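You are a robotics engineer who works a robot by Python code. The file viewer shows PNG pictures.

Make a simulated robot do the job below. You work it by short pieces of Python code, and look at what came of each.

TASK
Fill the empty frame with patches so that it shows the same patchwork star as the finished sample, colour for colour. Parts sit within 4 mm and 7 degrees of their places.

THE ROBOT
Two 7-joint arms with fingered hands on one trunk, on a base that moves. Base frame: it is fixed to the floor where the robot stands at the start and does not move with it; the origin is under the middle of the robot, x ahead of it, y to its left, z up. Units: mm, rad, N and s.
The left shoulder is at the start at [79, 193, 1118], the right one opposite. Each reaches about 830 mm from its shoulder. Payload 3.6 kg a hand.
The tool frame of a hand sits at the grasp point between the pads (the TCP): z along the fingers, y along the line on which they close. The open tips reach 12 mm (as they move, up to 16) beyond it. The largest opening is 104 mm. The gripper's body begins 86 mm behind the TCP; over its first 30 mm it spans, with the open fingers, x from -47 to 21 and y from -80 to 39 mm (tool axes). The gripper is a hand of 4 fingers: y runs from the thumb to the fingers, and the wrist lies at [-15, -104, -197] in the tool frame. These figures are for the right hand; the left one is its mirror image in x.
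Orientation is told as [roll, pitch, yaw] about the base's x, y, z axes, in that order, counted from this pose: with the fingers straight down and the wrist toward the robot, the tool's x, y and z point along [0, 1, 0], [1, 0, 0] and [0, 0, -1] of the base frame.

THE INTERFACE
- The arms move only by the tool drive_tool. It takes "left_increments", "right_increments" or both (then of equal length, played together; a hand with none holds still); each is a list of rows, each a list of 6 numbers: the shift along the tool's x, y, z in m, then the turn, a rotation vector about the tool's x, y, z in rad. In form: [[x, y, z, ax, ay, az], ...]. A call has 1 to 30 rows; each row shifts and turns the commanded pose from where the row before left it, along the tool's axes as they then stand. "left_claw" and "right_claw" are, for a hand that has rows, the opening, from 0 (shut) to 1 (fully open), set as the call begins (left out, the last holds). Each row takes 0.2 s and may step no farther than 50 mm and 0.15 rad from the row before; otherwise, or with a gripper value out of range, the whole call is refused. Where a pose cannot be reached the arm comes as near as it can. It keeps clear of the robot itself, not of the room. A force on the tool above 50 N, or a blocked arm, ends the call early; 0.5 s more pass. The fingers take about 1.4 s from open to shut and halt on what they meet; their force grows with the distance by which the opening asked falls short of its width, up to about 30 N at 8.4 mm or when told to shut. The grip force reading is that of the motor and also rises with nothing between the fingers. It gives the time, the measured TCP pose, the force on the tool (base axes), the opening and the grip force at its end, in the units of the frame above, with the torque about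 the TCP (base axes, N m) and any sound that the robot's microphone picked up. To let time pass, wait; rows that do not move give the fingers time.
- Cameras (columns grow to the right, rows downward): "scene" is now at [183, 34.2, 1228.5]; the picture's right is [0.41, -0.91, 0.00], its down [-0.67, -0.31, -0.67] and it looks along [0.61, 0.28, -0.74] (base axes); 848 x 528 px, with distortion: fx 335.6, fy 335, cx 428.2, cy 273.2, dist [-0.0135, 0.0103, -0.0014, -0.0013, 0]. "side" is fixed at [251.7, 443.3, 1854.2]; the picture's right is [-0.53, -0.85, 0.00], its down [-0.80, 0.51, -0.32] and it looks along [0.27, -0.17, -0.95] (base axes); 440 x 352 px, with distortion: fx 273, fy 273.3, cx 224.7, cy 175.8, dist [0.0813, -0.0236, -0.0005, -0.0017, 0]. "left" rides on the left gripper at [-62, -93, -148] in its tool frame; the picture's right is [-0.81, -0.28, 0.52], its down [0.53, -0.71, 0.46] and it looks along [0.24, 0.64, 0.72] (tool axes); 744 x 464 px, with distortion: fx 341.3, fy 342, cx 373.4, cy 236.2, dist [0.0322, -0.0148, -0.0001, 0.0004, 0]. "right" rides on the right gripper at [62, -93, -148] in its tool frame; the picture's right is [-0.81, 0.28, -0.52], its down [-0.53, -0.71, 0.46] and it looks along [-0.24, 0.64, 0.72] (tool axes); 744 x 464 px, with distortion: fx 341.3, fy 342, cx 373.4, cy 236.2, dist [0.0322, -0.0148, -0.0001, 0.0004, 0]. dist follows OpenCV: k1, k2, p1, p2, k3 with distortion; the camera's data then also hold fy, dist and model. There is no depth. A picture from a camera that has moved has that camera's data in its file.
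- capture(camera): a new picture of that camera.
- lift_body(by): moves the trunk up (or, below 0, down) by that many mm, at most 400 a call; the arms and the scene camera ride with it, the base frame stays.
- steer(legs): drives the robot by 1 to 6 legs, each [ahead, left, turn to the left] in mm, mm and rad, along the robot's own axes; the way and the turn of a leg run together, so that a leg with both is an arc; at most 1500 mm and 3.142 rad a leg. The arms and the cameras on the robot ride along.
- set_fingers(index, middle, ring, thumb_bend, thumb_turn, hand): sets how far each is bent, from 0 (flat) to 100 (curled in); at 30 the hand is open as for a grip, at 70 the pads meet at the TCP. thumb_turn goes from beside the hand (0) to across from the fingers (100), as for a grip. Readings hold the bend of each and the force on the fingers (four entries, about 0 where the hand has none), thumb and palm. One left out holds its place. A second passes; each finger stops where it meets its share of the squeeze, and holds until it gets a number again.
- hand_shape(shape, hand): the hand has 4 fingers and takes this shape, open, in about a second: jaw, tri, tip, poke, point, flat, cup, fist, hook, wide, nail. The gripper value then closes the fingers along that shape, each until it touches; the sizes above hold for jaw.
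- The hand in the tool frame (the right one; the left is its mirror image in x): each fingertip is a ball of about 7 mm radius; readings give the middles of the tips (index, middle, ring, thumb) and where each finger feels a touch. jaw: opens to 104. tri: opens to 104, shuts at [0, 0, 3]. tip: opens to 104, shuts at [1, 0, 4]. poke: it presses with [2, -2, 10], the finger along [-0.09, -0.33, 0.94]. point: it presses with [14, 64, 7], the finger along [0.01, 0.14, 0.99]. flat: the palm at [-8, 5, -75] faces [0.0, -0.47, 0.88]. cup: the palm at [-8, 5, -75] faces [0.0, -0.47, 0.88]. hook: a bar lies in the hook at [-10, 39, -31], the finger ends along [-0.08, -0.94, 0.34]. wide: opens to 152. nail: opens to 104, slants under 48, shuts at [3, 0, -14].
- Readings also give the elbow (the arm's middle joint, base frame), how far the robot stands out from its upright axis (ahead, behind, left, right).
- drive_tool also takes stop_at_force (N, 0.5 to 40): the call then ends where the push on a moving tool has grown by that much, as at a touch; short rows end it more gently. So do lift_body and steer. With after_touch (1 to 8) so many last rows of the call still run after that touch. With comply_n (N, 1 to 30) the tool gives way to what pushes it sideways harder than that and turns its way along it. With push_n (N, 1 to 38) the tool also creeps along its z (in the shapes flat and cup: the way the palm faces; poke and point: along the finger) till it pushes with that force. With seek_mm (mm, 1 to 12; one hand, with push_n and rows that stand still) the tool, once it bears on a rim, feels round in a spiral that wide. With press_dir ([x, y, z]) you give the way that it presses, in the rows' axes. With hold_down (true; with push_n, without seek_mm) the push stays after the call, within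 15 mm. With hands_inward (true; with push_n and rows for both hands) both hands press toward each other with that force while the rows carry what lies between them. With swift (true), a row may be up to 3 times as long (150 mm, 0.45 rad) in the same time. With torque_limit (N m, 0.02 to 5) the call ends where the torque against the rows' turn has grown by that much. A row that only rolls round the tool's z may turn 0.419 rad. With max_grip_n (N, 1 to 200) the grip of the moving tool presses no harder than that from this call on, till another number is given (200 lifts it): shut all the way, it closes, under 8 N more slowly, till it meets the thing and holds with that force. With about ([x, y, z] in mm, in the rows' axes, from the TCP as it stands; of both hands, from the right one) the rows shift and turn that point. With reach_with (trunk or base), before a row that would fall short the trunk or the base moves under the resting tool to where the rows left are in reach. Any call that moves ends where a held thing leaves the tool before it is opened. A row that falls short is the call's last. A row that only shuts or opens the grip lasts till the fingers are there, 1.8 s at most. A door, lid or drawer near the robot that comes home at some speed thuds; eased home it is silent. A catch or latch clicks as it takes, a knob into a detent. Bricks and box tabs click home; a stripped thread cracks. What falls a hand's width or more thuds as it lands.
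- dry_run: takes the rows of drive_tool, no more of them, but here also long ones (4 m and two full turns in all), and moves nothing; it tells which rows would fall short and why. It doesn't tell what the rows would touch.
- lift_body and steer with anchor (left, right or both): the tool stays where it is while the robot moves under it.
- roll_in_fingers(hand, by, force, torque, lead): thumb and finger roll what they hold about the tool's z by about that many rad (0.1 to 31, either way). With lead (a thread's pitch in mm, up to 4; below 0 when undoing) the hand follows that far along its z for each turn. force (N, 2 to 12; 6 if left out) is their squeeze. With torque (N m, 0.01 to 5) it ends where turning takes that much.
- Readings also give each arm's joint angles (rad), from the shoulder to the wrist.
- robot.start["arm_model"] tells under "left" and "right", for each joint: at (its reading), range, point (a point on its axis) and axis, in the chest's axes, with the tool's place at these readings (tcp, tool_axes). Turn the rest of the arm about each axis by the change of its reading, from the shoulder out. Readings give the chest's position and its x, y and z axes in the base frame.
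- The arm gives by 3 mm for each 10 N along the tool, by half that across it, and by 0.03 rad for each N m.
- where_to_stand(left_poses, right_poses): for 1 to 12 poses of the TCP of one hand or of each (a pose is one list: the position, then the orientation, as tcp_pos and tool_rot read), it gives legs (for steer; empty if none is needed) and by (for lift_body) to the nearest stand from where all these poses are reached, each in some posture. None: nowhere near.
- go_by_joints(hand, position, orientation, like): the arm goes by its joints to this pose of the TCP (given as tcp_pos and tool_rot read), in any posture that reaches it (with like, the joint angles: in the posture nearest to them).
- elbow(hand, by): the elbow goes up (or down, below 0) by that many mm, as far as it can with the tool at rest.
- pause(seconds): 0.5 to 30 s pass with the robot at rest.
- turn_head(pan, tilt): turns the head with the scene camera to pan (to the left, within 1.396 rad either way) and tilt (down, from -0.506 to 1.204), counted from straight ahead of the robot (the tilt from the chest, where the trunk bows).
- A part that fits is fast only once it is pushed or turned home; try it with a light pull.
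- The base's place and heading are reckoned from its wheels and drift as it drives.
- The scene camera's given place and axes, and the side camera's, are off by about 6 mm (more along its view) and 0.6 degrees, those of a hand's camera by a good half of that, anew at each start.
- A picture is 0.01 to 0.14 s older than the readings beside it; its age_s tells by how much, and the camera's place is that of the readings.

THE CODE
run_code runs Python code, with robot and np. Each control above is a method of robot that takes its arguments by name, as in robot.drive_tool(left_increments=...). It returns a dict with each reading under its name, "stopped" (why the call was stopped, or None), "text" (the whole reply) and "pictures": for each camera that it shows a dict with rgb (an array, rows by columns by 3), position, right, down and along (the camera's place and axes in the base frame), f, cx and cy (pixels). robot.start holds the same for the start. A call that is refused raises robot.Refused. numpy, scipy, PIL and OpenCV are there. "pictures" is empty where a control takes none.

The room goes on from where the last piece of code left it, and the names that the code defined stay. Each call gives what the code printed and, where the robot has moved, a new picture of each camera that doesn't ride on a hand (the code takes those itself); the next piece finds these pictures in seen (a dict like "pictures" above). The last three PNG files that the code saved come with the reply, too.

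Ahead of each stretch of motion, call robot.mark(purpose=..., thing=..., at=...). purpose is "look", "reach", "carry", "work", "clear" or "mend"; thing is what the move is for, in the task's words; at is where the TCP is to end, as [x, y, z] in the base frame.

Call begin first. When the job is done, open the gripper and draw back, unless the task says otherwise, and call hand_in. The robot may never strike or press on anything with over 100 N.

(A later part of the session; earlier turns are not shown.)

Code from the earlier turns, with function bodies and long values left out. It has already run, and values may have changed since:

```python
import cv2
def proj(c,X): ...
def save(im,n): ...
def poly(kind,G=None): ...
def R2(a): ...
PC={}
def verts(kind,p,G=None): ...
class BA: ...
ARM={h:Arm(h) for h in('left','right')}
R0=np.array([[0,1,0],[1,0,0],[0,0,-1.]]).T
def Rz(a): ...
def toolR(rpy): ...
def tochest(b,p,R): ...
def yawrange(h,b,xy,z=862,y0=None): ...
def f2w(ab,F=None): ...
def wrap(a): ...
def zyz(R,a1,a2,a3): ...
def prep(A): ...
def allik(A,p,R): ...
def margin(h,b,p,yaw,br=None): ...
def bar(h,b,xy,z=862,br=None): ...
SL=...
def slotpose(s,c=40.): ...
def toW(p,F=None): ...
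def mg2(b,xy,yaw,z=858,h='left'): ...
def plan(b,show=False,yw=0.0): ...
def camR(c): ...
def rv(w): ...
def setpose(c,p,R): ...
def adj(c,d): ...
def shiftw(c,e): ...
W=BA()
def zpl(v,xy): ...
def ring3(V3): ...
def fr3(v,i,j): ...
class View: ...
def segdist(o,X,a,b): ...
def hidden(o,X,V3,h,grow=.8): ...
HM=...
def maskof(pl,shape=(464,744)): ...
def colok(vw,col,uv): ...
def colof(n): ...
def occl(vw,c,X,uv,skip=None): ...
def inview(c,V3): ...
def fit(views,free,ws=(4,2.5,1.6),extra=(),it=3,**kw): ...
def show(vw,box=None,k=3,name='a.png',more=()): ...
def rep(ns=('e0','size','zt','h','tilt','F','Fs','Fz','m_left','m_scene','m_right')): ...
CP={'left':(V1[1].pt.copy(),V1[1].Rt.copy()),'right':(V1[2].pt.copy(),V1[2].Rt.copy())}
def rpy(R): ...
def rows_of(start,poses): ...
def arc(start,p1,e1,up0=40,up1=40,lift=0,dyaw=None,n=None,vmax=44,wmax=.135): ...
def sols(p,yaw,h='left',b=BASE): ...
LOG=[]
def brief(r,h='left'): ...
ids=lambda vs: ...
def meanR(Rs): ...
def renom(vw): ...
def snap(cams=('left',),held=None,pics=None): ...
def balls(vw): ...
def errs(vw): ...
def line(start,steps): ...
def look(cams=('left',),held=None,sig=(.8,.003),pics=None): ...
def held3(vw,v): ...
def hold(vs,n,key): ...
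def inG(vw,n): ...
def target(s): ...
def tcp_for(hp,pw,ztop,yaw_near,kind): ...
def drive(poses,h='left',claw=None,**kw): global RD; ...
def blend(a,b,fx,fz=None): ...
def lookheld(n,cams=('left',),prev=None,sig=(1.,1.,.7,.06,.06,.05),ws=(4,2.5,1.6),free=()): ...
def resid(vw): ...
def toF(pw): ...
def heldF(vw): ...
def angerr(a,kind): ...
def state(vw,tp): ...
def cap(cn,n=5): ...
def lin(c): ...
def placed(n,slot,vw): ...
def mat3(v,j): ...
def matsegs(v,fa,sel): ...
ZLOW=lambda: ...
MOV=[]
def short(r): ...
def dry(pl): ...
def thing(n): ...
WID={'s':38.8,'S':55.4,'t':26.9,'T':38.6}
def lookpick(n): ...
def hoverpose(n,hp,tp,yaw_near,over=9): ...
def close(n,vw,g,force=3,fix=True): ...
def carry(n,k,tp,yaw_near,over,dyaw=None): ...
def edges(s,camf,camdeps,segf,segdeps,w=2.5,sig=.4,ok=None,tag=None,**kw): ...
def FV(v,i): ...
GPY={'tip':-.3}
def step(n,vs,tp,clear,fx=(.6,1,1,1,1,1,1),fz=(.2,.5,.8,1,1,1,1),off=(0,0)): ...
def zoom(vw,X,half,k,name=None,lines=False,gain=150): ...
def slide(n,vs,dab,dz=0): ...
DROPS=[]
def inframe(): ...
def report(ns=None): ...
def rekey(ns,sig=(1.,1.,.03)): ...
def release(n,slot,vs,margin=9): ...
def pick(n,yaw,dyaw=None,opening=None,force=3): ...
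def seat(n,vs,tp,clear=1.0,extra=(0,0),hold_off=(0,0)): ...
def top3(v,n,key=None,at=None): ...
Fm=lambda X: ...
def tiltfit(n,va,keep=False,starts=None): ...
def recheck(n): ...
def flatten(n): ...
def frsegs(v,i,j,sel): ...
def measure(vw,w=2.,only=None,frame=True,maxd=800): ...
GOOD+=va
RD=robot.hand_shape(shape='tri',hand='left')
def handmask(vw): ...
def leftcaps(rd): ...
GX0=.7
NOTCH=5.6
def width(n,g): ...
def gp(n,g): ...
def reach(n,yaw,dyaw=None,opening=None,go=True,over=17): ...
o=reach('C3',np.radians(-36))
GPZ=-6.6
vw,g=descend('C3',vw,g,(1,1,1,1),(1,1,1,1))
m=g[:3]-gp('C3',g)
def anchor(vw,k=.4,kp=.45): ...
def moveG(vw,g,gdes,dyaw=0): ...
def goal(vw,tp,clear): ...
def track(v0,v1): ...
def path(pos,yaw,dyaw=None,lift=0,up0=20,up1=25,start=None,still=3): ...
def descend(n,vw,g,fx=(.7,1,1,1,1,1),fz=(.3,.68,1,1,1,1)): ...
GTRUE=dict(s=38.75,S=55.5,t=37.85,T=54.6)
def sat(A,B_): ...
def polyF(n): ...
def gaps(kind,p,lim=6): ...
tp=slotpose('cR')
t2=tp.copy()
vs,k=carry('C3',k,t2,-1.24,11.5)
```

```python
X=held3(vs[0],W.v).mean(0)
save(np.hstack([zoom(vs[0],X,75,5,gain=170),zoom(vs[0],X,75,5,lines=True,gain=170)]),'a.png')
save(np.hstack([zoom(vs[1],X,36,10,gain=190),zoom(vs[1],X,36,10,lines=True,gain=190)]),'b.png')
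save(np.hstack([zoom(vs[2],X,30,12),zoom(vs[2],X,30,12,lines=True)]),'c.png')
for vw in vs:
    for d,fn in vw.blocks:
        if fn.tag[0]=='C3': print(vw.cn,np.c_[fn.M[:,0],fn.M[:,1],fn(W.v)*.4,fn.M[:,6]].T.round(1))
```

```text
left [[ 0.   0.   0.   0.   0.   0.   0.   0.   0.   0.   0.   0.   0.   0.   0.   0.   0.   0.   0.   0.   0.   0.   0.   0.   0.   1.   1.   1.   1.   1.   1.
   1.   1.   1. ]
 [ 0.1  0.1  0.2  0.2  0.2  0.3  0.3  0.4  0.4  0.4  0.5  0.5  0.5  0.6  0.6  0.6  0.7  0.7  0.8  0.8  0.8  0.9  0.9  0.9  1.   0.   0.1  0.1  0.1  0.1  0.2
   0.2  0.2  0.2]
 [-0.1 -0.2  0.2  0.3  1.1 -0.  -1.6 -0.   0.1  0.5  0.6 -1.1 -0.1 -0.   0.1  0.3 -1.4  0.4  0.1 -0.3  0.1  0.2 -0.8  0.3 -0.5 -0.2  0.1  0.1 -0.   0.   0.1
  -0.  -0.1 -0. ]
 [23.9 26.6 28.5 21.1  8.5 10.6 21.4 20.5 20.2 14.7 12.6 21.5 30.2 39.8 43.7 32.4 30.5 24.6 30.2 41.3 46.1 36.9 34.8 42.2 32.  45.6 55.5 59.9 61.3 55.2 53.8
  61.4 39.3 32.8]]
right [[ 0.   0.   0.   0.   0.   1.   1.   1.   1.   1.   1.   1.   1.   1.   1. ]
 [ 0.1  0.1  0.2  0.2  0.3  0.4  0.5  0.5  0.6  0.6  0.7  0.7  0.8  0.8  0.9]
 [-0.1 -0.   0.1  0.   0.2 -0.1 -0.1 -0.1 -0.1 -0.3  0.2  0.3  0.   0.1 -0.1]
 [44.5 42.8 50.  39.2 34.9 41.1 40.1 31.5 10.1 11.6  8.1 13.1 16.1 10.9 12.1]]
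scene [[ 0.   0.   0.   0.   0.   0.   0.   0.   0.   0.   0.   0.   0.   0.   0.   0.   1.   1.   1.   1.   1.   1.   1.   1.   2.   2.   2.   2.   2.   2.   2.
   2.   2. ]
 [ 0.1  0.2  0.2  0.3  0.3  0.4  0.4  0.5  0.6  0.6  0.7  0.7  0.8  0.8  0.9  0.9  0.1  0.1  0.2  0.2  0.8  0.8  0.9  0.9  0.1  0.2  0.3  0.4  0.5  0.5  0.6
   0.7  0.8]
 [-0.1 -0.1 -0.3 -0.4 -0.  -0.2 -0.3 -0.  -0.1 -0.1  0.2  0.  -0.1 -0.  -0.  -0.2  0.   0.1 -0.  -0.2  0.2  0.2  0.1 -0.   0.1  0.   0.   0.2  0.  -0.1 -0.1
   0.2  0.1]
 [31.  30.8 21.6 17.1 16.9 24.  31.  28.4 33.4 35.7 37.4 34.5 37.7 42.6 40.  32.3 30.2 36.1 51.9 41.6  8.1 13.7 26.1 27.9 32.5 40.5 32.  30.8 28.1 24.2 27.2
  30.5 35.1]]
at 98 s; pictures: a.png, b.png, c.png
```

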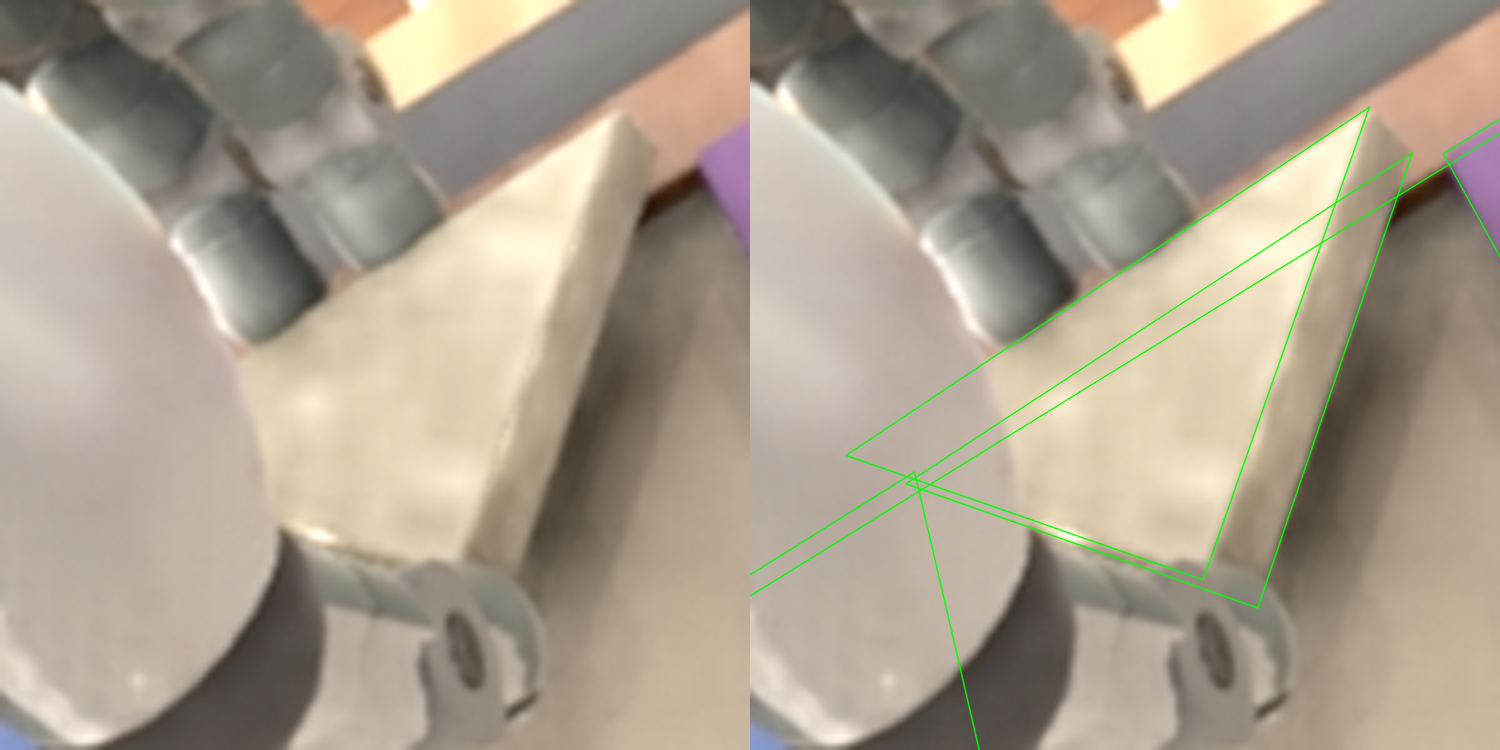

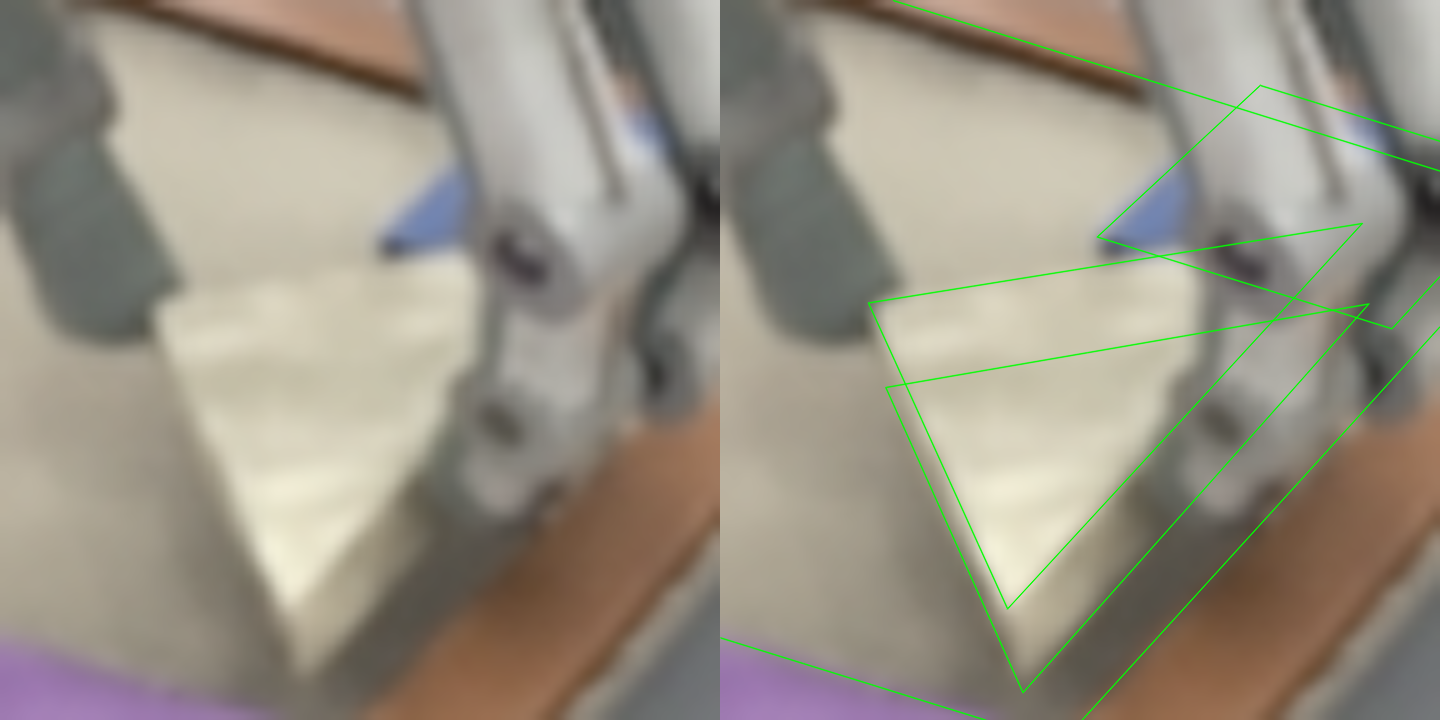

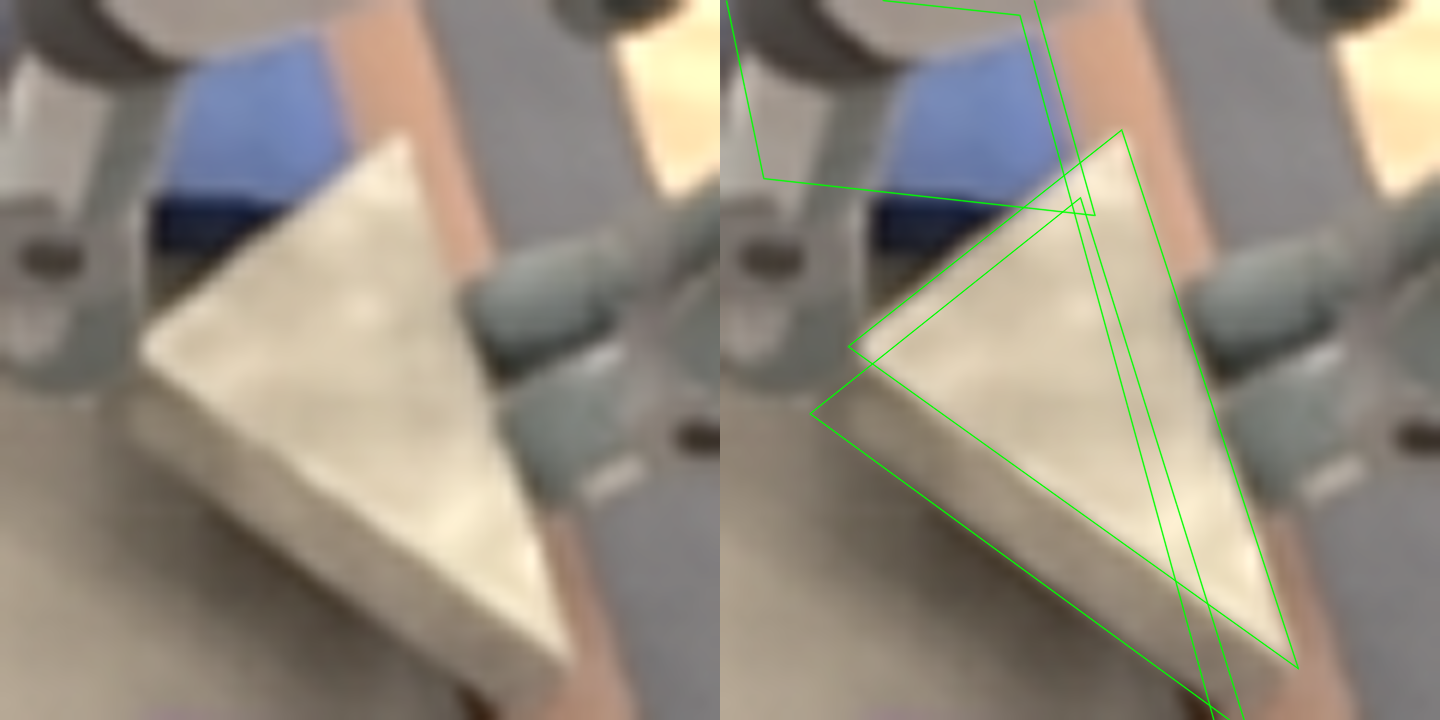

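```python
GPY['tri']=.2
def seat(n,vs,tp,clear=1.0,hold_off=(0,0)):
    "down beside its place, then slide to it"
    tg=goal(vs[0],tp,clear);a=CP['left'];mid=(np.r_[tg[0][:2]+R2(W.v['F'][2])@hold_off,tg[0][2]],tg[1]);dz=a[0][2]-tg[0][2]
    pl=blend(a,mid,*(([.8,1,1],[.15,.55,1]) if dz>7 else ([1,1],[.35,1])))+([tg] if np.any(hold_off) else [])
    r=drive(pl+[pl[-1]]*3);print(short(r),r.get('left_touch'))
    v2,k=lookheld(n,('left','right','scene'));track(vs[0],v2[0]);print('NOW ',end='');e,zl=state(v2[0],tp);anchor(v2[0]);print('gaps',gaps(PC[n]['kind'],heldF(v2[0])[0]));return v2,k,e,zl
tp=slotpose('cR');tp[:2]+=[.5,0]
vs,k,e,zl=seat('C3',vs,tp,1.0,(0,2.5))
```

```text
off target 1.24 1.58 mm 1.47 deg; top 20.79, tips 11.59 over the rim; tilt [ 0.11 -0.52]
t 99.9 F [-0.2, 0.6, -0.6] gap 34.9 ff [1.8, 1.4, 0.0, 0.0, 3.0, 0.0] elbow [500.0, 230.9, 968.4] q [1.56, 0.23, -0.88, 1.52, 1.17, -1.39, -0.35] [[-9.3, 17.7, 4.3], [8.9, 16.7, 3.7], None, [-2.8, -21.3, 3.1]]
held H28 [  5.76  -1.08  -6.17   0.06   0.37 181.62] +- [0.1  0.17 0.15 0.36 0.57 0.22] (1503, 0.092)
  asked [  0.07  -2.15 -10.54] off command [-0.26 -1.02  1.2 ] [-1.46 -2.78  2.23]
NOW off target -0.62 -0.96 mm -0.12 deg; top 11.49, tips 2.20 over the rim; tilt [-0.1  -0.11]
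gaps {'sNR': 1.78, 'sFR': 2.28, 'wall': -0.52}
at 100 s; pictures: scene, side
```

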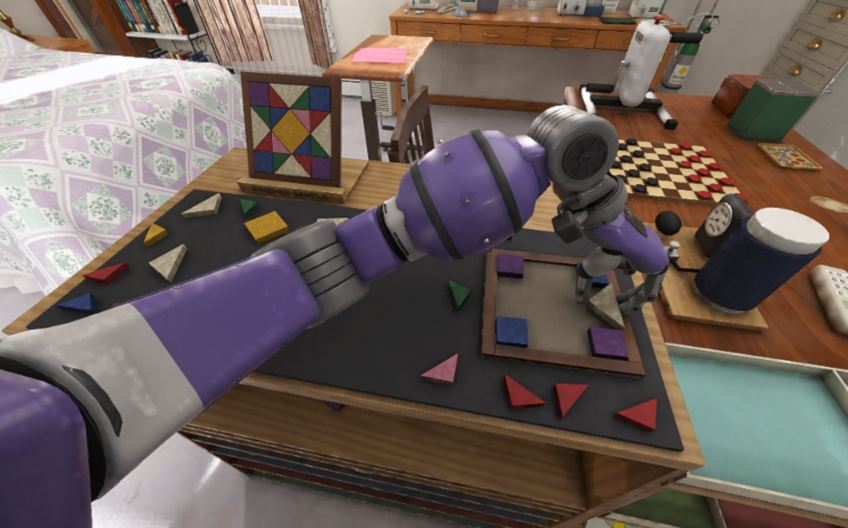

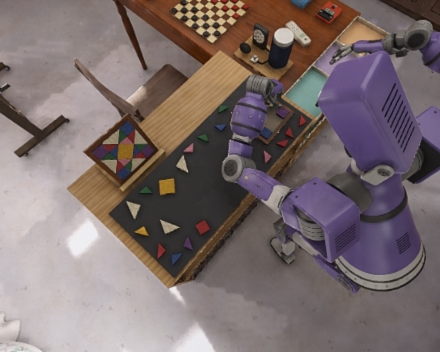

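```python
def jac(rd):
    A=ARM['left'];q=np.array(rd['left_joint angles']);t,R,ps,ax=A.fk(q);C=np.array(rd['chest axes']).T
    return np.r_[C@np.cross(ax,t-ps).T,C@ax.T]
def ldir(rd,d):
    J=jac(rd);Wt=np.diag([1e-3]*3+[1]*3);return np.linalg.pinv(Wt@J)@Wt@np.r_[d,0,0,0]
for i,(v0,v1) in enumerate(MOV):
    (p0,Ra),(p1,Rb)=v0.tool(),v1.tool();dc=v1.cp[0]-v0.cp[0];dq=np.array(v1.rd['left_joint angles'])-v0.rd['left_joint angles']
    print(i,'asked',dc,'got',p1-p0,'drot',(rpy(Rb)-rpy(Ra))*1000,'dq',(dq*1000).round().astype(int))
    print('     min-norm dq',(ldir(v1.rd,p1-p0)*1000).round().astype(int),'for -z',(ldir(v1.rd,[0,0,-10])*1000).round().astype(int))
```

```text
0 asked [ -0.72  -1.38 -17.33] got [  0.84  -2.22 -16.86] drot [-0.53  0.05 -0.08] dq [-18 -29 -21  -3 -28  33  -6]
     min-norm dq [-19 -31 -18  -6 -27  34  -4] for -z [-11 -16 -13  -6 -14  18  -8]
1 asked [-0.18 -1.   -0.77] got [-0.17 -0.36  0.81] drot [ 0.85  3.11 -2.6 ] dq [0 2 0 0 0 0 0]
     min-norm dq [ 1  0  0  1  0 -1  2] for -z [-17   0  -5  -4  -8  16 -12]
2 asked [-1.31 -0.4  -8.12] got [-0.48 -0.69 -8.64] drot [ 0.04  0.08 -0.03] dq [-16  -2  -3  -1  -9  13  -9]
     min-norm dq [-15   0  -5  -2  -8  15  -8] for -z [-17   0  -5  -5  -8  17 -13]
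3 asked [-1.77  0.88  0.  ] got [-2.39  1.42 -0.02] drot [-0.2  -0.63  0.48] dq [-5  9  3 12  2 -1  5]
     min-norm dq [-5  8  2 13  2  0  4] for -z [-17   0  -5  -5  -8  17 -13]
4 asked [2.18 0.73 0.  ] got [ 2.38 -0.09  0.12] drot [ 0.03  0.45 -0.41] dq [  5  -6  -2 -12   0   0  -6]
     min-norm dq [  5  -5  -1 -13   0   0  -6] for -z [-17   0  -5  -5  -8  17 -13]
5 asked [ -0.16   1.28 -18.01] got [  0.39   2.77 -19.87] drot [ 4.34 -6.9  -0.31] dq [ -1 -39 -50 -19 -18  50 -19]
     min-norm dq [ -6 -40 -42 -24 -12  41 -17] for -z [ -9 -18 -19  -7 -10  26  -3]
6 asked [-0.48 -1.47  1.87] got [-0.32 -1.69  1.44] drot [0.3  0.18 0.07] dq [-6  7  7  8 -3  4  8]
     min-norm dq [-5  6  5  8 -3  2  8] for -z [ -9 -18 -18  -6 -11  26  -2]
7 asked [-6.17  2.61 -2.98] got [-4.72  3.49 -2.38] drot [ 0.36  0.59 -8.72] dq [-14  18   5  17   5   5  -9]
     min-norm dq [-15  17   4  19   1   5   1] for -z [-21   3  -8  -5 -16  19 -15]
8 asked [-1.48 -0.61 -0.3 ] got [-2.35 -0.03 -0.46] drot [ 0.08 -0.69  0.58] dq [-5  3  0  9 -1  2  6]
     min-norm dq [-4  3  0  9 -2  1  5] for -z [-21   3  -8  -5 -16  19 -15]
9 asked [  0.59   0.26 -18.04] got [  0.9    0.22 -17.82] drot [-0.86 -0.22 -0.9 ] dq [-26  -3  -5 -18 -11  33 -16]
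     min-norm dq [-25  -3  -7 -19  -9  35 -17] for -z [-15  -1  -4  -7  -5  19  -8]
10 asked [ 3.5  -2.82 -4.8 ] got [ 2.68 -3.3  -5.17] drot [ 0.68 -1.16  0.33] dq [ -2 -12  -5 -24  -5  12 -12]
     min-norm dq [ -1 -13  -5 -25  -5  13 -12] for -z [-16   0  -5  -6  -6  16 -11]
11 asked [0.78 0.33 0.  ] got [-0.04  0.15 -0.12] drot [-0.45 -0.19  0.21] dq [0 0 0 0 0 0 0]
     min-norm dq [0 0 0 0 0 0 0] for -z [-16   0  -5  -6  -6  16 -11]
12 asked [ -0.91  -0.93 -16.42] got [ -2.51  -1.67 -15.39] drot [-0.51  0.12  0.01] dq [ -7 -20 -33   4 -14  37 -14]
     min-norm dq [-11 -19 -31   2 -12  39 -15] for -z [ -9 -17 -15  -6 -10  20  -8]
13 asked [ 1.63  1.05 -1.13] got [ 2.64  1.41 -1.93] drot [ 0.83 -0.15  0.18] dq [ -7 -12   7 -13  -7  -4   3]
     min-norm dq [ -5 -12   7 -12  -6  -4   2] for -z [ -9 -17 -15  -7 -10  20  -8]
14 asked [ -0.04  -2.61 -10.  ] got [-0.78 -2.9  -9.39] drot [ -4.36  -0.14 -26.2 ] dq [-12  -9  -7 -21   7  12 -39]
     min-norm dq [-15  -4  -9  -5 -12  17  -5] for -z [-17   2  -7  -5  -9  17 -11]
at 100 s; pictures: none, as the robot has not moved
```

```python
def adjust(n,vs,tp,clear=1.0):
    tg=goal(vs[0],tp,clear)
    r=drive([tg]*4);print(short(r),r.get('left_touch'))
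    v2,k=lookheld(n,('left','right','scene'));track(vs[0],v2[0]);print('NOW ',end='');e,zl=state(v2[0],tp);anchor(v2[0],.3,.35);gs=gaps(PC[n]['kind'],heldF(v2[0])[0]);print('gaps',gs);return v2,k,e,zl,gs
tp=slotpose('cR');tp[:2]+=[.4,.3]
vs,k,e,zl,gs=adjust('C3',vs,tp,.8)
if min(gs.values())>.15 and gs['wall']<1.4 and zl<1.8: va=release('C3','cR',vs);tiltfit('C3',va);anchor(va[0])
```

```text
off target -0.52 -1.26 mm -0.12 deg; top 11.49, tips 2.20 over the rim; tilt [-0.1  -0.11]
t 100.8 F [1.2, 0.5, -0.2] gap 34.9 ff [2.0, 1.3, 0.0, 0.0, 3.0, 0.1] elbow [502.6, 231.9, 965.0] q [1.56, 0.24, -0.88, 1.53, 1.17, -1.39, -0.35] [[-9.0, 18.2, 3.4], [9.3, 17.6, 3.6], None, [-3.4, -20.2, 3.4]]
held H29 [  5.66  -1.07  -6.12  -0.02   0.76 181.8 ] +- [0.1  0.17 0.15 0.35 0.56 0.22] (1506, 0.107)
  asked [-0.06  0.8  -0.74] off command [-0.96  0.11  1.54] [-0.85 -0.16  0.45]
NOW off target -0.87 0.53 mm 0.01 deg; top 11.67, tips 2.34 over the rim; tilt [-0.02 -0.59]
gaps {'sNR': 0.34, 'sFR': 2.61, 'wall': 1.33}
at 101 s; pictures: scene, side
```

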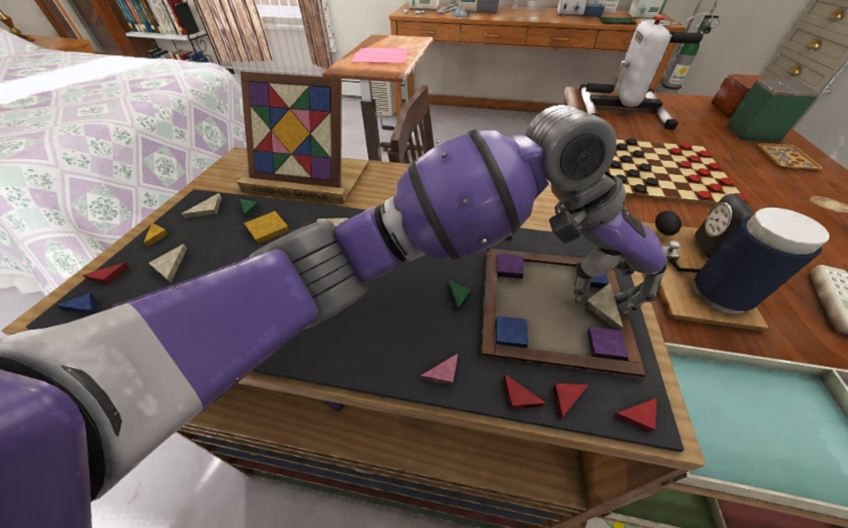

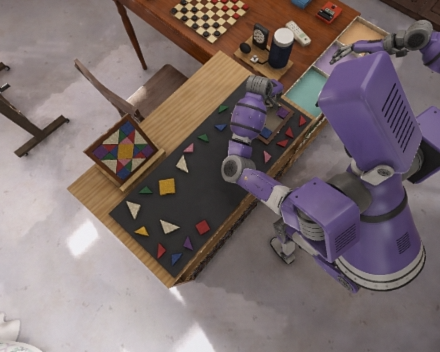

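```python
# raw commanded steps from the log
def cmdstep(v0,v1):
    i=[j for j,l in enumerate(LOG) if l[2] is v1.rd]
    return i
ASK={0:(-.72,-1.38,-17.33),2:(-1.31,-.4,-8.12),3:(-1.77,.88,0),4:(2.18,.73,0),5:(-.16,1.28,-18.01),6:(-.48,-1.47,1.87),7:(-6.17,2.61,-2.98),8:(-1.48,-.61,-.3),9:(.59,.26,-18.04),10:(3.5,-2.82,-4.8),11:(.78,.33,0),12:(-.91,-.93,-16.42),13:(1.63,1.05,-1.13),14:(.07,-2.15,-10.54),15:(-.06,.8,-.74)}
for i,a in ASK.items():
    v0,v1=MOV[i];(p0,Ra),(p1,Rb)=v0.tool(),v1.tool()
    print(i,'miss',p1-p0-a,'read0-true0',v0.rd['left_tcp_pos']-p0,'read1-true1',v1.rd['left_tcp_pos']-p1,'cam0',v0.pc-p0,'cam1',v1.pc-p1,'F0',v0.rd['left_ft_force'],v1.rd['robot x, y, heading'],v1.rd['chest position'])
```

```text
0 miss [ 1.56 -0.84  0.47] read0-true0 [-1.17 -0.6   0.46] read1-true1 [-0.7  -1.27 -0.49] cam0 [-1.22 -0.8  -0.2 ] cam1 [-0.68 -1.99  0.95] F0 [-1.6, 0.0, -0.3] [170.3, -32.0, 0.052] [229.3, -29.9, 1128.3]
2 miss [ 0.83 -0.29 -0.52] read0-true0 [ 0.69  0.38 -1.73] read1-true1 [ 0.07 -0.32 -1.09] cam0 [-0.15 -0.07 -1.06] cam1 [ 0.02  0.28 -0.65] F0 [-0.5, 1.0, 0.5] [170.3, -32.0, 0.052] [229.1, -29.9, 1128.5]
3 miss [-0.62  0.54 -0.02] read0-true0 [ 0.07 -0.32 -1.09] read1-true1 [ 0.26  0.26 -1.08] cam0 [ 0.02  0.28 -0.65] cam1 [ 0.57 -0.24  0.6 ] F0 [-1.0, -0.9, 1.0] [170.3, -32.1, 0.052] [229.3, -30.0, 1128.5]
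4 miss [ 0.2  -0.82  0.12] read0-true0 [ 0.26  0.26 -1.08] read1-true1 [-0.32 -0.15  0.2 ] cam0 [ 0.57 -0.24  0.6 ] cam1 [ 0.43 -1.31 -0.46] F0 [0.4, -1.8, 0.4] [170.3, -32.1, 0.052] [229.1, -30.0, 1128.5]
5 miss [ 0.55  1.49 -1.86] read0-true0 [ 0.16 -0.16  0.05] read1-true1 [-1.23 -1.03  0.52] cam0 [-0.03 -1.33 -0.77] cam1 [ 0.93 -0.98  0.36] F0 [0.2, 0.3, 0.2] [170.3, -32.0, 0.052] [228.7, -29.8, 1125.1]
6 miss [ 0.16 -0.22 -0.43] read0-true0 [-1.23 -1.03  0.52] read1-true1 [-0.71  0.07 -0.01] cam0 [ 0.93 -0.98  0.36] cam1 [-0.42 -0.3   0.5 ] F0 [-0.8, 0.0, 0.4] [170.3, -32.0, 0.052] [228.7, -29.8, 1125.1]
7 miss [1.45 0.88 0.6 ] read0-true0 [-0.09  1.03 -2.16] read1-true1 [ 0.52  0.44 -1.88] cam0 [0.23 0.17 0.41] cam1 [-0.51 -0.79 -0.53] F0 [0.5, 0.8, -1.3] [170.3, -32.1, 0.052] [228.0, -30.5, 1127.3]
8 miss [-0.87  0.58 -0.16] read0-true0 [ 0.52  0.44 -1.88] read1-true1 [0.27 0.37 1.18] cam0 [-0.51 -0.79 -0.53] cam1 [ 0.04 -2.2   0.34] F0 [1.2, -0.4, 1.3] [170.3, -32.1, 0.052] [228.1, -30.6, 1127.3]
9 miss [ 0.31 -0.04  0.22] read0-true0 [ 0.59  1.91 -1.27] read1-true1 [ 0.5   1.09 -1.65] cam0 [-0.47 -0.29 -1.25] cam1 [-0.03 -0.03 -1.25] F0 [0.1, 0.3, -0.2] [170.3, -32.1, 0.052] [228.0, -30.4, 1127.3]
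10 miss [-0.82 -0.48 -0.37] read0-true0 [-0.26  0.9  -0.69] read1-true1 [-0.44  0.5  -0.83] cam0 [-0.04  0.12 -0.81] cam1 [-0.1  -0.59 -0.76] F0 [-0.8, 0.6, -0.7] [170.3, -32.0, 0.052] [228.0, -30.4, 1127.1]
11 miss [-0.82 -0.18 -0.12] read0-true0 [-0.44  0.5  -0.83] read1-true1 [-0.39  0.46 -0.91] cam0 [-0.1  -0.59 -0.76] cam1 [-0.09 -0.62 -0.77] F0 [-0.2, -0.7, 0.5] [170.3, -32.0, 0.052] [228.0, -30.4, 1127.1]
12 miss [-1.6  -0.74  1.03] read0-true0 [-0.48  0.4  -0.02] read1-true1 [ 0.03 -0.44 -0.74] cam0 [0.42 0.07 1.29] cam1 [ 1.21 -0.42  0.65] F0 [1.6, 0.1, 1.0] [170.3, -32.0, 0.052] [228.2, -29.0, 1128.9]
13 miss [ 1.01  0.36 -0.8 ] read0-true0 [ 0.03 -0.44 -0.74] read1-true1 [ 0.29 -0.65 -0.21] cam0 [ 1.21 -0.42  0.65] cam1 [ 0.74 -0.85  0.37] F0 [1.0, 0.6, 0.4] [170.3, -32.1, 0.052] [228.2, -29.0, 1128.9]
14 miss [-0.85 -0.75  1.15] read0-true0 [ 0.64 -0.42 -0.62] read1-true1 [-0.68  0.18 -1.13] cam0 [-0.61 -0.77  0.05] cam1 [ 0.54 -0.76 -0.19] F0 [0.3, 0.2, 0.0] [170.3, -32.0, 0.052] [229.7, -30.2, 1126.9]
15 miss [-0.82  0.67  0.88] read0-true0 [-0.68  0.18 -1.13] read1-true1 [ 0.8   0.41 -1.47] cam0 [ 0.54 -0.76 -0.19] cam1 [ 0.17 -0.21 -1.15] F0 [-0.2, 0.6, -0.6] [170.3, -32.1, 0.052] [229.7, -30.2, 1126.9]
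at 101 s; pictures: none, as the robot has not moved
```

```python
va=release('C3','cR',vs);tiltfit('C3',va);anchor(va[0]);GOOD+=va
```

```text
t 103.1 F [-0.7, 0.3, -0.4] gap 46.5 ff [0.0, 0.1, 0.0, 0.1, 0.0, 0.1] elbow [508.2, 228.9, 975.0] q [1.6, 0.24, -0.86, 1.54, 1.19, -1.43, -0.32]
(1538, 0.1)
drop moved it [-0.6  -0.68] hand axes [ 0.7  -0.58] 1.5 deg sd [0.08 0.07 0.12]
C3 cR off -1.08 0.15 mm 1.5 deg | 
C3 score 102/116 raised 0.01 +-0.12 tilt [0.02 0.  ] +- [0.4  0.31]
at 103 s; pictures: scene, side, a.png
```

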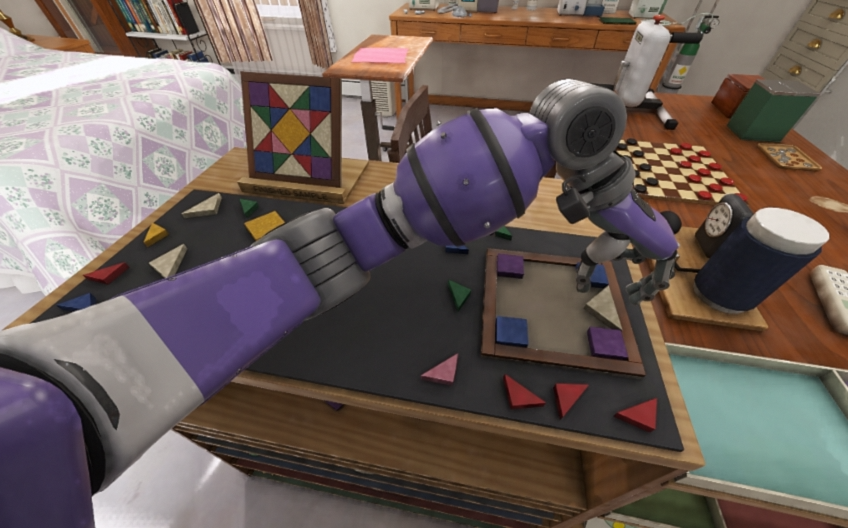

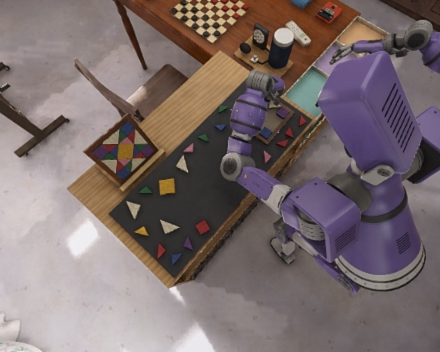

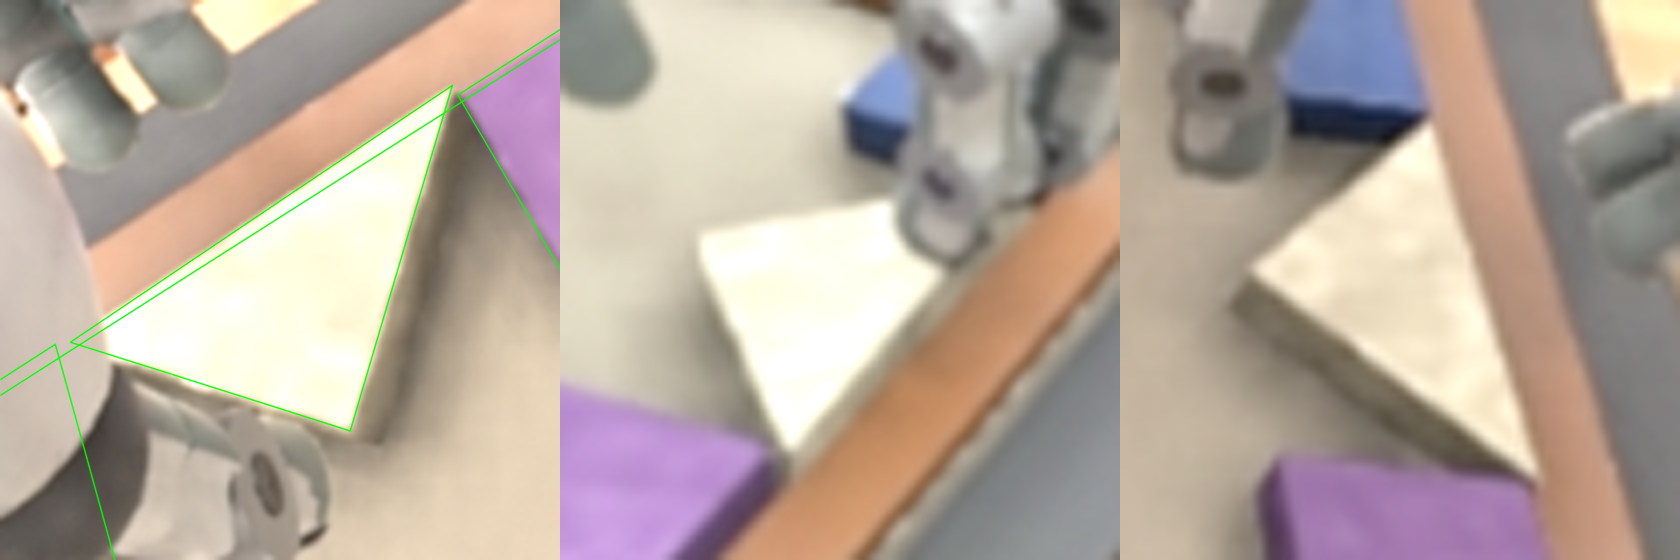

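```python
from scipy.optimize import minimize
SLN=list(SL);PAIRS=[]
NOM={s:verts(SL[s][1],slotpose(s),GTRUE) for s in SL}
for i,s in enumerate(SLN):
    for t in SLN[i+1:]:
        if sat(NOM[s],NOM[t])<4.5:
            best=None
            for A,B_,a,b in((NOM[s],NOM[t],s,t),(NOM[t],NOM[s],t,s)):
                e=np.roll(A,-1,0)-A;n=np.c_[e[:,1],-e[:,0]];n/=np.linalg.norm(n,axis=1)[:,None]
                for j in range(len(A)):
                    d=((B_-A[j])@n[j]).min()
                    if best is None or d>best[0]+1e-6: best=(d,a,j,b)
            PAIRS.append(best[1:])
def layout(over=None,soft=.4,lam=.05):
    "places for the patches still to come that leave the most room; gives poses and each one's least gap"
    fixed={PC[n]['slot']:toF(W.v[PC[n]['key']][:3]) for n in inframe()};fixed.update(over or {})
    for s in fixed: p=fixed[s].copy();p[2]=slotpose(s)[2]+angerr(p[2]-slotpose(s)[2],SL[s][1]);fixed[s]=p
    free=[s for s in SLN if s not in fixed];P0={s:slotpose(s) for s in SLN};LP={s:poly(SL[s][1],GTRUE) for s in SLN}
    def poses(x):
        o=dict(fixed)
        for i,s in enumerate(free): o[s]=P0[s]+x[3*i:3*i+3]*[1,1,1/25]
        return o
    def allg(x):
        ps=poses(x);V={s:LP[s]@R2(p[2]).T+p[:2] for s,p in ps.items()};G=[];N=[]
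        for a,j,b in PAIRS:
            if a in fixed and b in fixed: continue
            A=V[a];e=A[(j+1)%len(A)]-A[j];n=np.array([e[1],-e[0]])/np.hypot(*e);g=(V[b]-A[j])@n;G+=list(g);N+=[(a,b)]*len(g)
        for s in free: g=80.3-abs(V[s]).ravel();G+=list(g+(.4 if SL[s][1]=='T' else 0));N+=[(s,'wall')]*len(g)
        return np.array(G),N
    x=np.zeros(3*len(free));G0,N=allg(x);keep=G0<7;J=np.array([(allg(x+1e-3*np.eye(len(x))[i])[0]-G0)[keep]/1e-3 for i in range(len(x))]).T;G0=G0[keep]
    def f(x):
        w=np.exp(-(G0+J@x-1)/soft);return w.sum()*soft+lam*x@x,-J.T@w+2*lam*x
    x=minimize(f,x,jac=True,method='L-BFGS-B').x;G,N=allg(x)
    return poses(x),{s:round(min(g for g,n in zip(G,N) if s in n),2) for s in free}
def showlayout(over=None):
    ps,g=layout(over);print(' | '.join('%s %.1f %.1f %.1fd g%.2f'%(s,*(ps[s]-slotpose(s))[:2],np.degrees(ps[s][2]-slotpose(s)[2]),g[s]) for s in g));return ps
def release(n,slot,vs,margin=9,**kw):
    robot.mark(purpose='clear',thing=thing(n),at=[float(x) for x in CP['left'][0]+[0,0,24]])
    V=verts(PC[n]['kind'],slotpose(slot),GTRUE);near=[m for m in inframe() if sat(V,polyF(m))<5]
    ks=rekey(near);wd=width(n,W.v[vs[0].held[1]]);key=placed(n,slot,vs[0]);yaw=rpy(vs[0].tool()[1])[2]
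    r=drive(line(CP['left'],[[0,0,0],[0,0,1],[0,0,4],[0,0,8],[0,0,11]]),claw=(wd+margin)/104,**kw);print(short(r))
    va=look(('left','right','scene'))
    fit(va,ids(va),ws=(6,4),only=[m for m in PC if m!=n],it=2);print(fit(va,ids(va)+[key]+ks,ws=(4,2.5,1.6)))
    q=toF(W.v[key]);d=q-PC[n]['rel'];dG=R2(W.v['F'][2]-yaw)@d[:2];DROPS.append((n,d,dG))
    print('drop moved it',d[:2],'hand axes',dG,'%.1f deg'%np.degrees(angerr(d[2],PC[n]['kind'])),'sd',W.sd[key]*[1,1,57]);report(near+[n])
    X=top3(W.v,n).mean(0);save(np.hstack([zoom(va[0],X,70,4,lines=True,gain=210),zoom(va[1],X,40,7,gain=210),zoom(va[2],X,35,8,gain=170)]),'a.png')
    dz,tl,T,nr=tiltfit(n,va);anchor(va[0]);GOOD.extend(va)
    return va
def pick(n,yaw,dyaw=None,opening=None,force=2,tolx=1.2):
    o=reach(n,yaw,dyaw,opening)
    if not o: return None,None
    vw,g=descend(n,*o);GOOD.append(vw)
    if np.cos(g[5])>0: tolx=2.
    for _ in range(2):
        m=g[:3]-gp(n,g)
        if g[2]<-7.7 or g[2]>-5.7 or abs(m[1])>tolx or abs(m[0])>3: vw,g=descend(n,vw,g,(1,1,1,1),(1,1,1,1))
    if g[2]<-7.9 or g[2]>-5.0: print('height not right');PICK[:]=[vw,g];return None,None
    vs,k=close(n,vw,g,force,fix=False)
    show(vs[0],(290,200,480,400),4,'b.png')
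    return vs,k
PICK=[];GPZ=-6.8
ps=showlayout()
vs,k=pick('C4',np.radians(74),force=2)
if vs and RD['left_finger forces'][4]>1:
    tp=ps['cL'].copy();t2=tp.copy();t2[1]-=2.5
    vs,k=carry('C4',k,t2,-1.24,11.5)
    if vs: errs(vs[0]);state(vs[0],tp);anchor(vs[0]);print(gaps('T',heldF(vs[0])[0]));show(vs[0],(250,0,744,464),2,'a.png')
```

```text
cF 0.2 0.8 -0.2d g0.83 | cN -0.4 0.0 0.1d g0.62 | cL -1.2 0.5 -0.2d g0.53 | rF 0.2 0.7 0.0d g1.04 | gF 0.1 0.5 -0.8d g1.18 | gL -0.3 0.7 -0.6d g1.17 | rL -0.8 0.4 0.4d g0.62 | rR 0.1 0.7 0.0d g1.15 | gR 0.6 1.2 0.7d g0.51 | gN -0.6 -0.1 0.3d g0.77 | rN -0.3 0.5 0.6d g0.70 | iFL 0.1 0.7 0.5d g0.96 | iFR -0.2 1.7 0.6d g1.18 | iNL -1.1 0.6 0.7d g0.66 | iNR -0.3 1.1 0.7d g0.92 | mid -0.8 1.4 0.8d g0.22
25 every row is in reach
t 108.1 F [0.3, 0.5, 0.0] gap 45.6 ff [0.0, 0.1, 0.0, 0.0, 0.1, 0.1] elbow [383.0, 416.4, 1009.4] q [1.41, 0.96, -0.74, 1.81, 0.56, -1.98, 1.64] [[-8.6, 30.4, 4.2], [9.8, 30.5, 4.3], [24.9, -6.8, -55.9], [-0.5, -30.6, 2.5]]
C4 in hand axes [ -3.82   2.38 -23.78] turn 0.6 (221, 0.139) sd [0.07 0.08 0.17]
true-cmd [ 2.44 -0.18 -0.03] [ 2.37  0.43 -5.81] | true-read [ 1.52 -1.98 -1.26] [-0.63  2.43  0.41] | true-cam [-0.68 -1.37 -0.66] [1.06 3.04 1.25]
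t 109.4 F [-0.3, 0.0, 0.4] gap 45.6 ff [0.0, 0.0, 0.1, 0.0, 0.0, 0.0] elbow [378.3, 419.0, 1000.2] q [1.37, 0.96, -0.75, 1.81, 0.54, -1.95, 1.66]
C4 in hand axes [-3.47 -0.03 -5.36] turn 0.3 (234, 0.135) sd [0.05 0.04 0.13]
  asked [ -1.05  -0.35 -16.99] off command [ 0.08  0.57 -1.43] [-0.65 -2.94 -3.62]
  miss [-0.53 -0.23  1.44]
t 110.3 F [0.7, 0.4, -0.4] gap 45.6 ff [0.0, 0.0, 0.0, 0.0, 0.0, 0.0] elbow [377.7, 417.1, 1001.9] q [1.37, 0.96, -0.75, 1.81, 0.54, -1.95, 1.66]
C4 in hand axes [-2.71  0.76 -5.41] turn 0.4 (230, 0.173) sd [0.05 0.04 0.14]
  asked [ 0.12 -0.25  0.64] off command [ 0.47 -0.39 -1.39] [-1.35 -0.76 -3.  ]
  miss [0.23 0.56 1.39]
t 111.2 F [0.5, -0.1, -0.4] gap 45.6 ff [0.0, 0.0, 0.0, 0.1, 0.0, 0.0] elbow [376.5, 417.7, 1000.2] q [1.37, 0.96, -0.75, 1.81, 0.54, -1.96, 1.66]
C4 in hand axes [-2.1   1.38 -6.68] turn 0.4 (232, 0.138) sd [0.05 0.04 0.14]
  asked [-0.21  0.17  0.62] off command [ 0.82 -1.16 -0.11] [-0.72 -1.05 -1.49]
  miss [0.83 1.18 0.12]
t 112.5 F [-0.4, 0.0, -0.6] gap 29.9 ff [1.2, 1.6, 0.1, 0.1, 2.1, 0.0] elbow [376.5, 417.7, 1000.2] q [1.37, 0.96, -0.75, 1.81, 0.54, -1.96, 1.66] [[-9.0, 20.5, 3.9], [8.3, 22.4, 3.9], [24.6, -6.8, -57.7], [-0.5, -22.2, 3.0]] [[-3.9, 16.3, 3.8], [5.3, 18.0, 4.0], None, [-0.3, -17.1, 3.6]]
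held H30 [-3.71  0.69 -6.71 -0.01  0.06 -0.79] +- [0.17 0.11 0.24 0.4  0.38 0.26] (214, 0.117)
26 every row is in reach
t 117.8 F [-0.7, -0.1, -0.7] gap 29.9 ff [1.4, 1.5, 0.0, 0.0, 2.0, 0.1] elbow [456.5, 345.2, 988.4] q [1.54, 0.65, -0.9, 1.83, 1.38, -1.33, -0.31] [[-3.8, 16.7, 4.5], [4.4, 18.3, 3.9], None, [-0.1, -17.4, 3.8]]
held H31 [-2.79  1.1  -7.66 -1.41  0.5  -0.86] +- [0.1  0.09 0.11 0.24 0.46 0.2 ] (1716, 0.116)
true-cmd [0.1  0.19 1.4 ] [-7.73 -2.16  7.65] | true-read [-0.23  0.44  0.65] [ 1.27 -0.16  0.6 ] | true-cam [-0.41  0.92  0.  ] [1.11 2.23 1.41]
off target 0.50 -3.28 mm 0.36 deg; top 20.67, tips 12.90 over the rim; tilt [ 1.86 -0.34]
{'sFL': 3.34, 'sNL': 2.05, 'wall': 3.16}
at 118 s; pictures: scene, side, b.png, a.png
```

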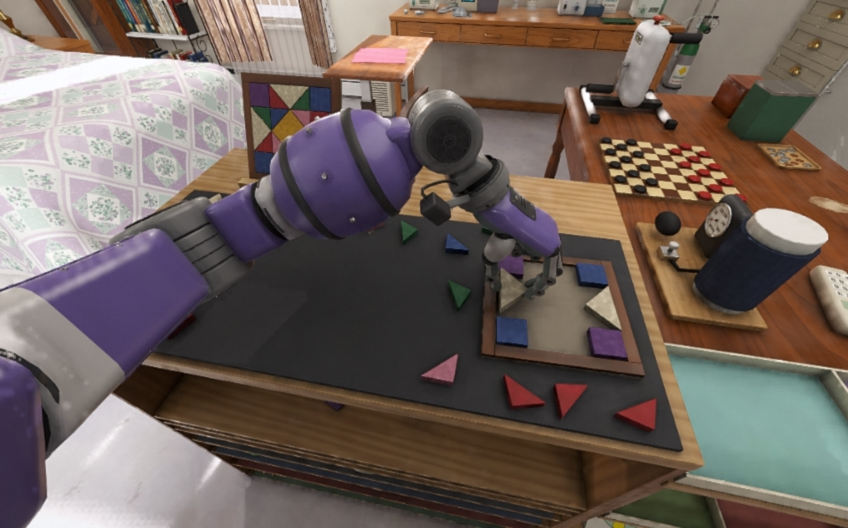

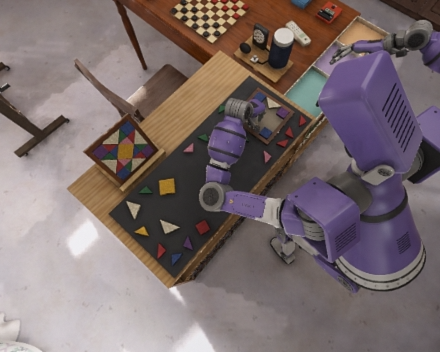

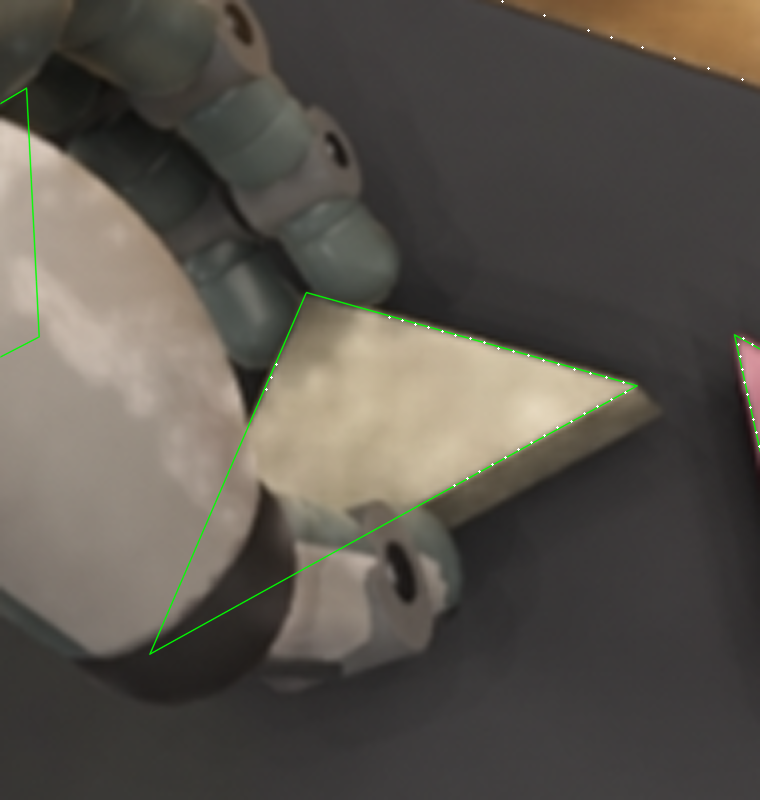

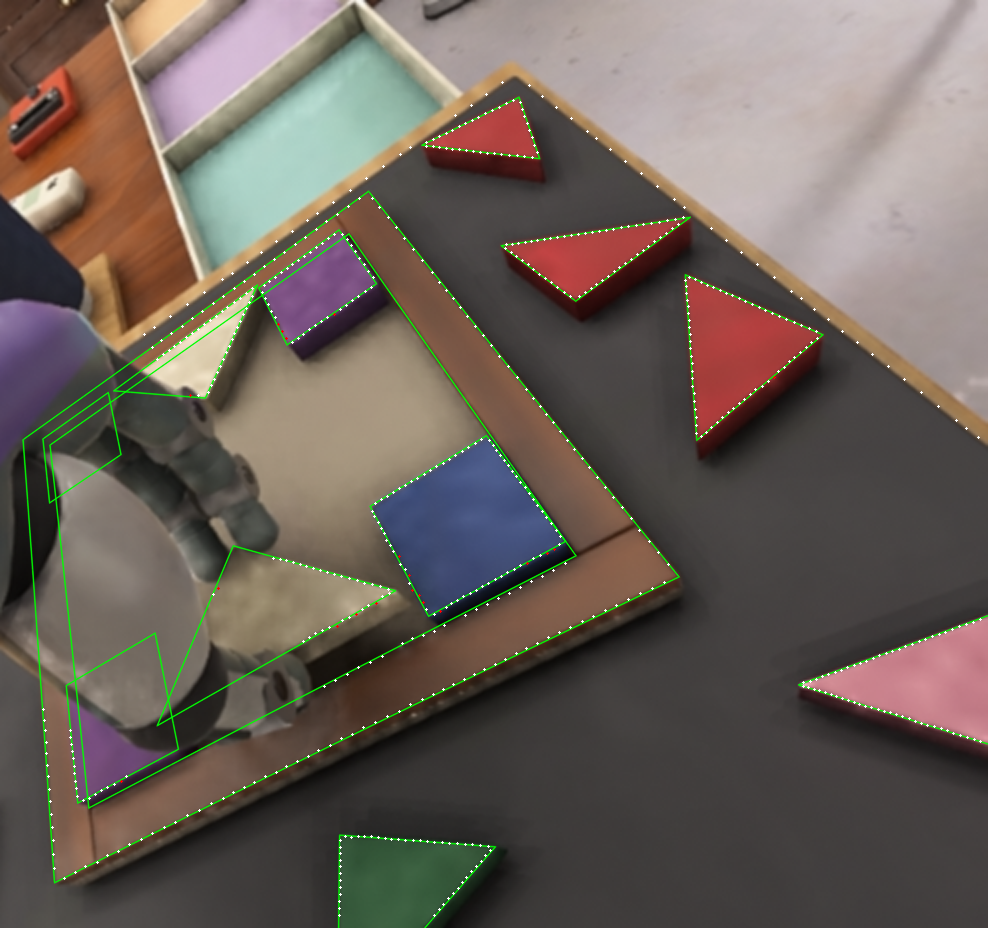

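```python
import inspect
print(tp, slotpose('cL'))
print(gaps('T',tp))
print(gaps('T',slotpose('cL')))
```

```text
[-1.24 67.18 -1.57] [ 0.   66.67 -1.57]
{'sFL': 3.75, 'sNL': 1.72, 'wall': -0.12}
{'sFL': 2.55, 'sNL': 2.9, 'wall': 0.51}
at 118 s; pictures: none, as the robot has not moved
```

```python
tp=slotpose('cL')+[0,-0.15,0]
vs,k,e,zl=seat('C4',vs,tp,0.6,(0,-2.5))
show(vs[0],(290,200,480,400),4,'b.png')
```

```text
off target -0.74 -2.62 mm 0.17 deg; top 20.67, tips 12.90 over the rim; tilt [ 1.86 -0.34]
t 119.3 F [0.5, -0.9, 0.2] gap 29.7 ff [1.5, 1.5, 0.0, 0.1, 1.9, 0.1] elbow [449.2, 347.9, 981.8] q [1.51, 0.66, -0.9, 1.83, 1.38, -1.31, -0.33] [[-3.6, 18.1, 3.6], [5.2, 18.0, 4.4], None, [0.4, -16.5, 3.8]]
held H32 [-2.79  1.03 -7.63 -0.92  0.15 -1.04] +- [0.09 0.09 0.11 0.24 0.44 0.19] (1731, 0.121)
  asked [ -0.08   2.82 -11.53] off command [0.13 1.08 0.65] [-4.56 -1.53  5.19]
NOW off target 0.40 0.98 mm 0.03 deg; top 9.05, tips 1.25 over the rim; tilt [1.36 0.01]
gaps {'sFL': 2.16, 'sNL': 3.31, 'wall': -0.33}
at 119 s; pictures: scene, side, b.png
```

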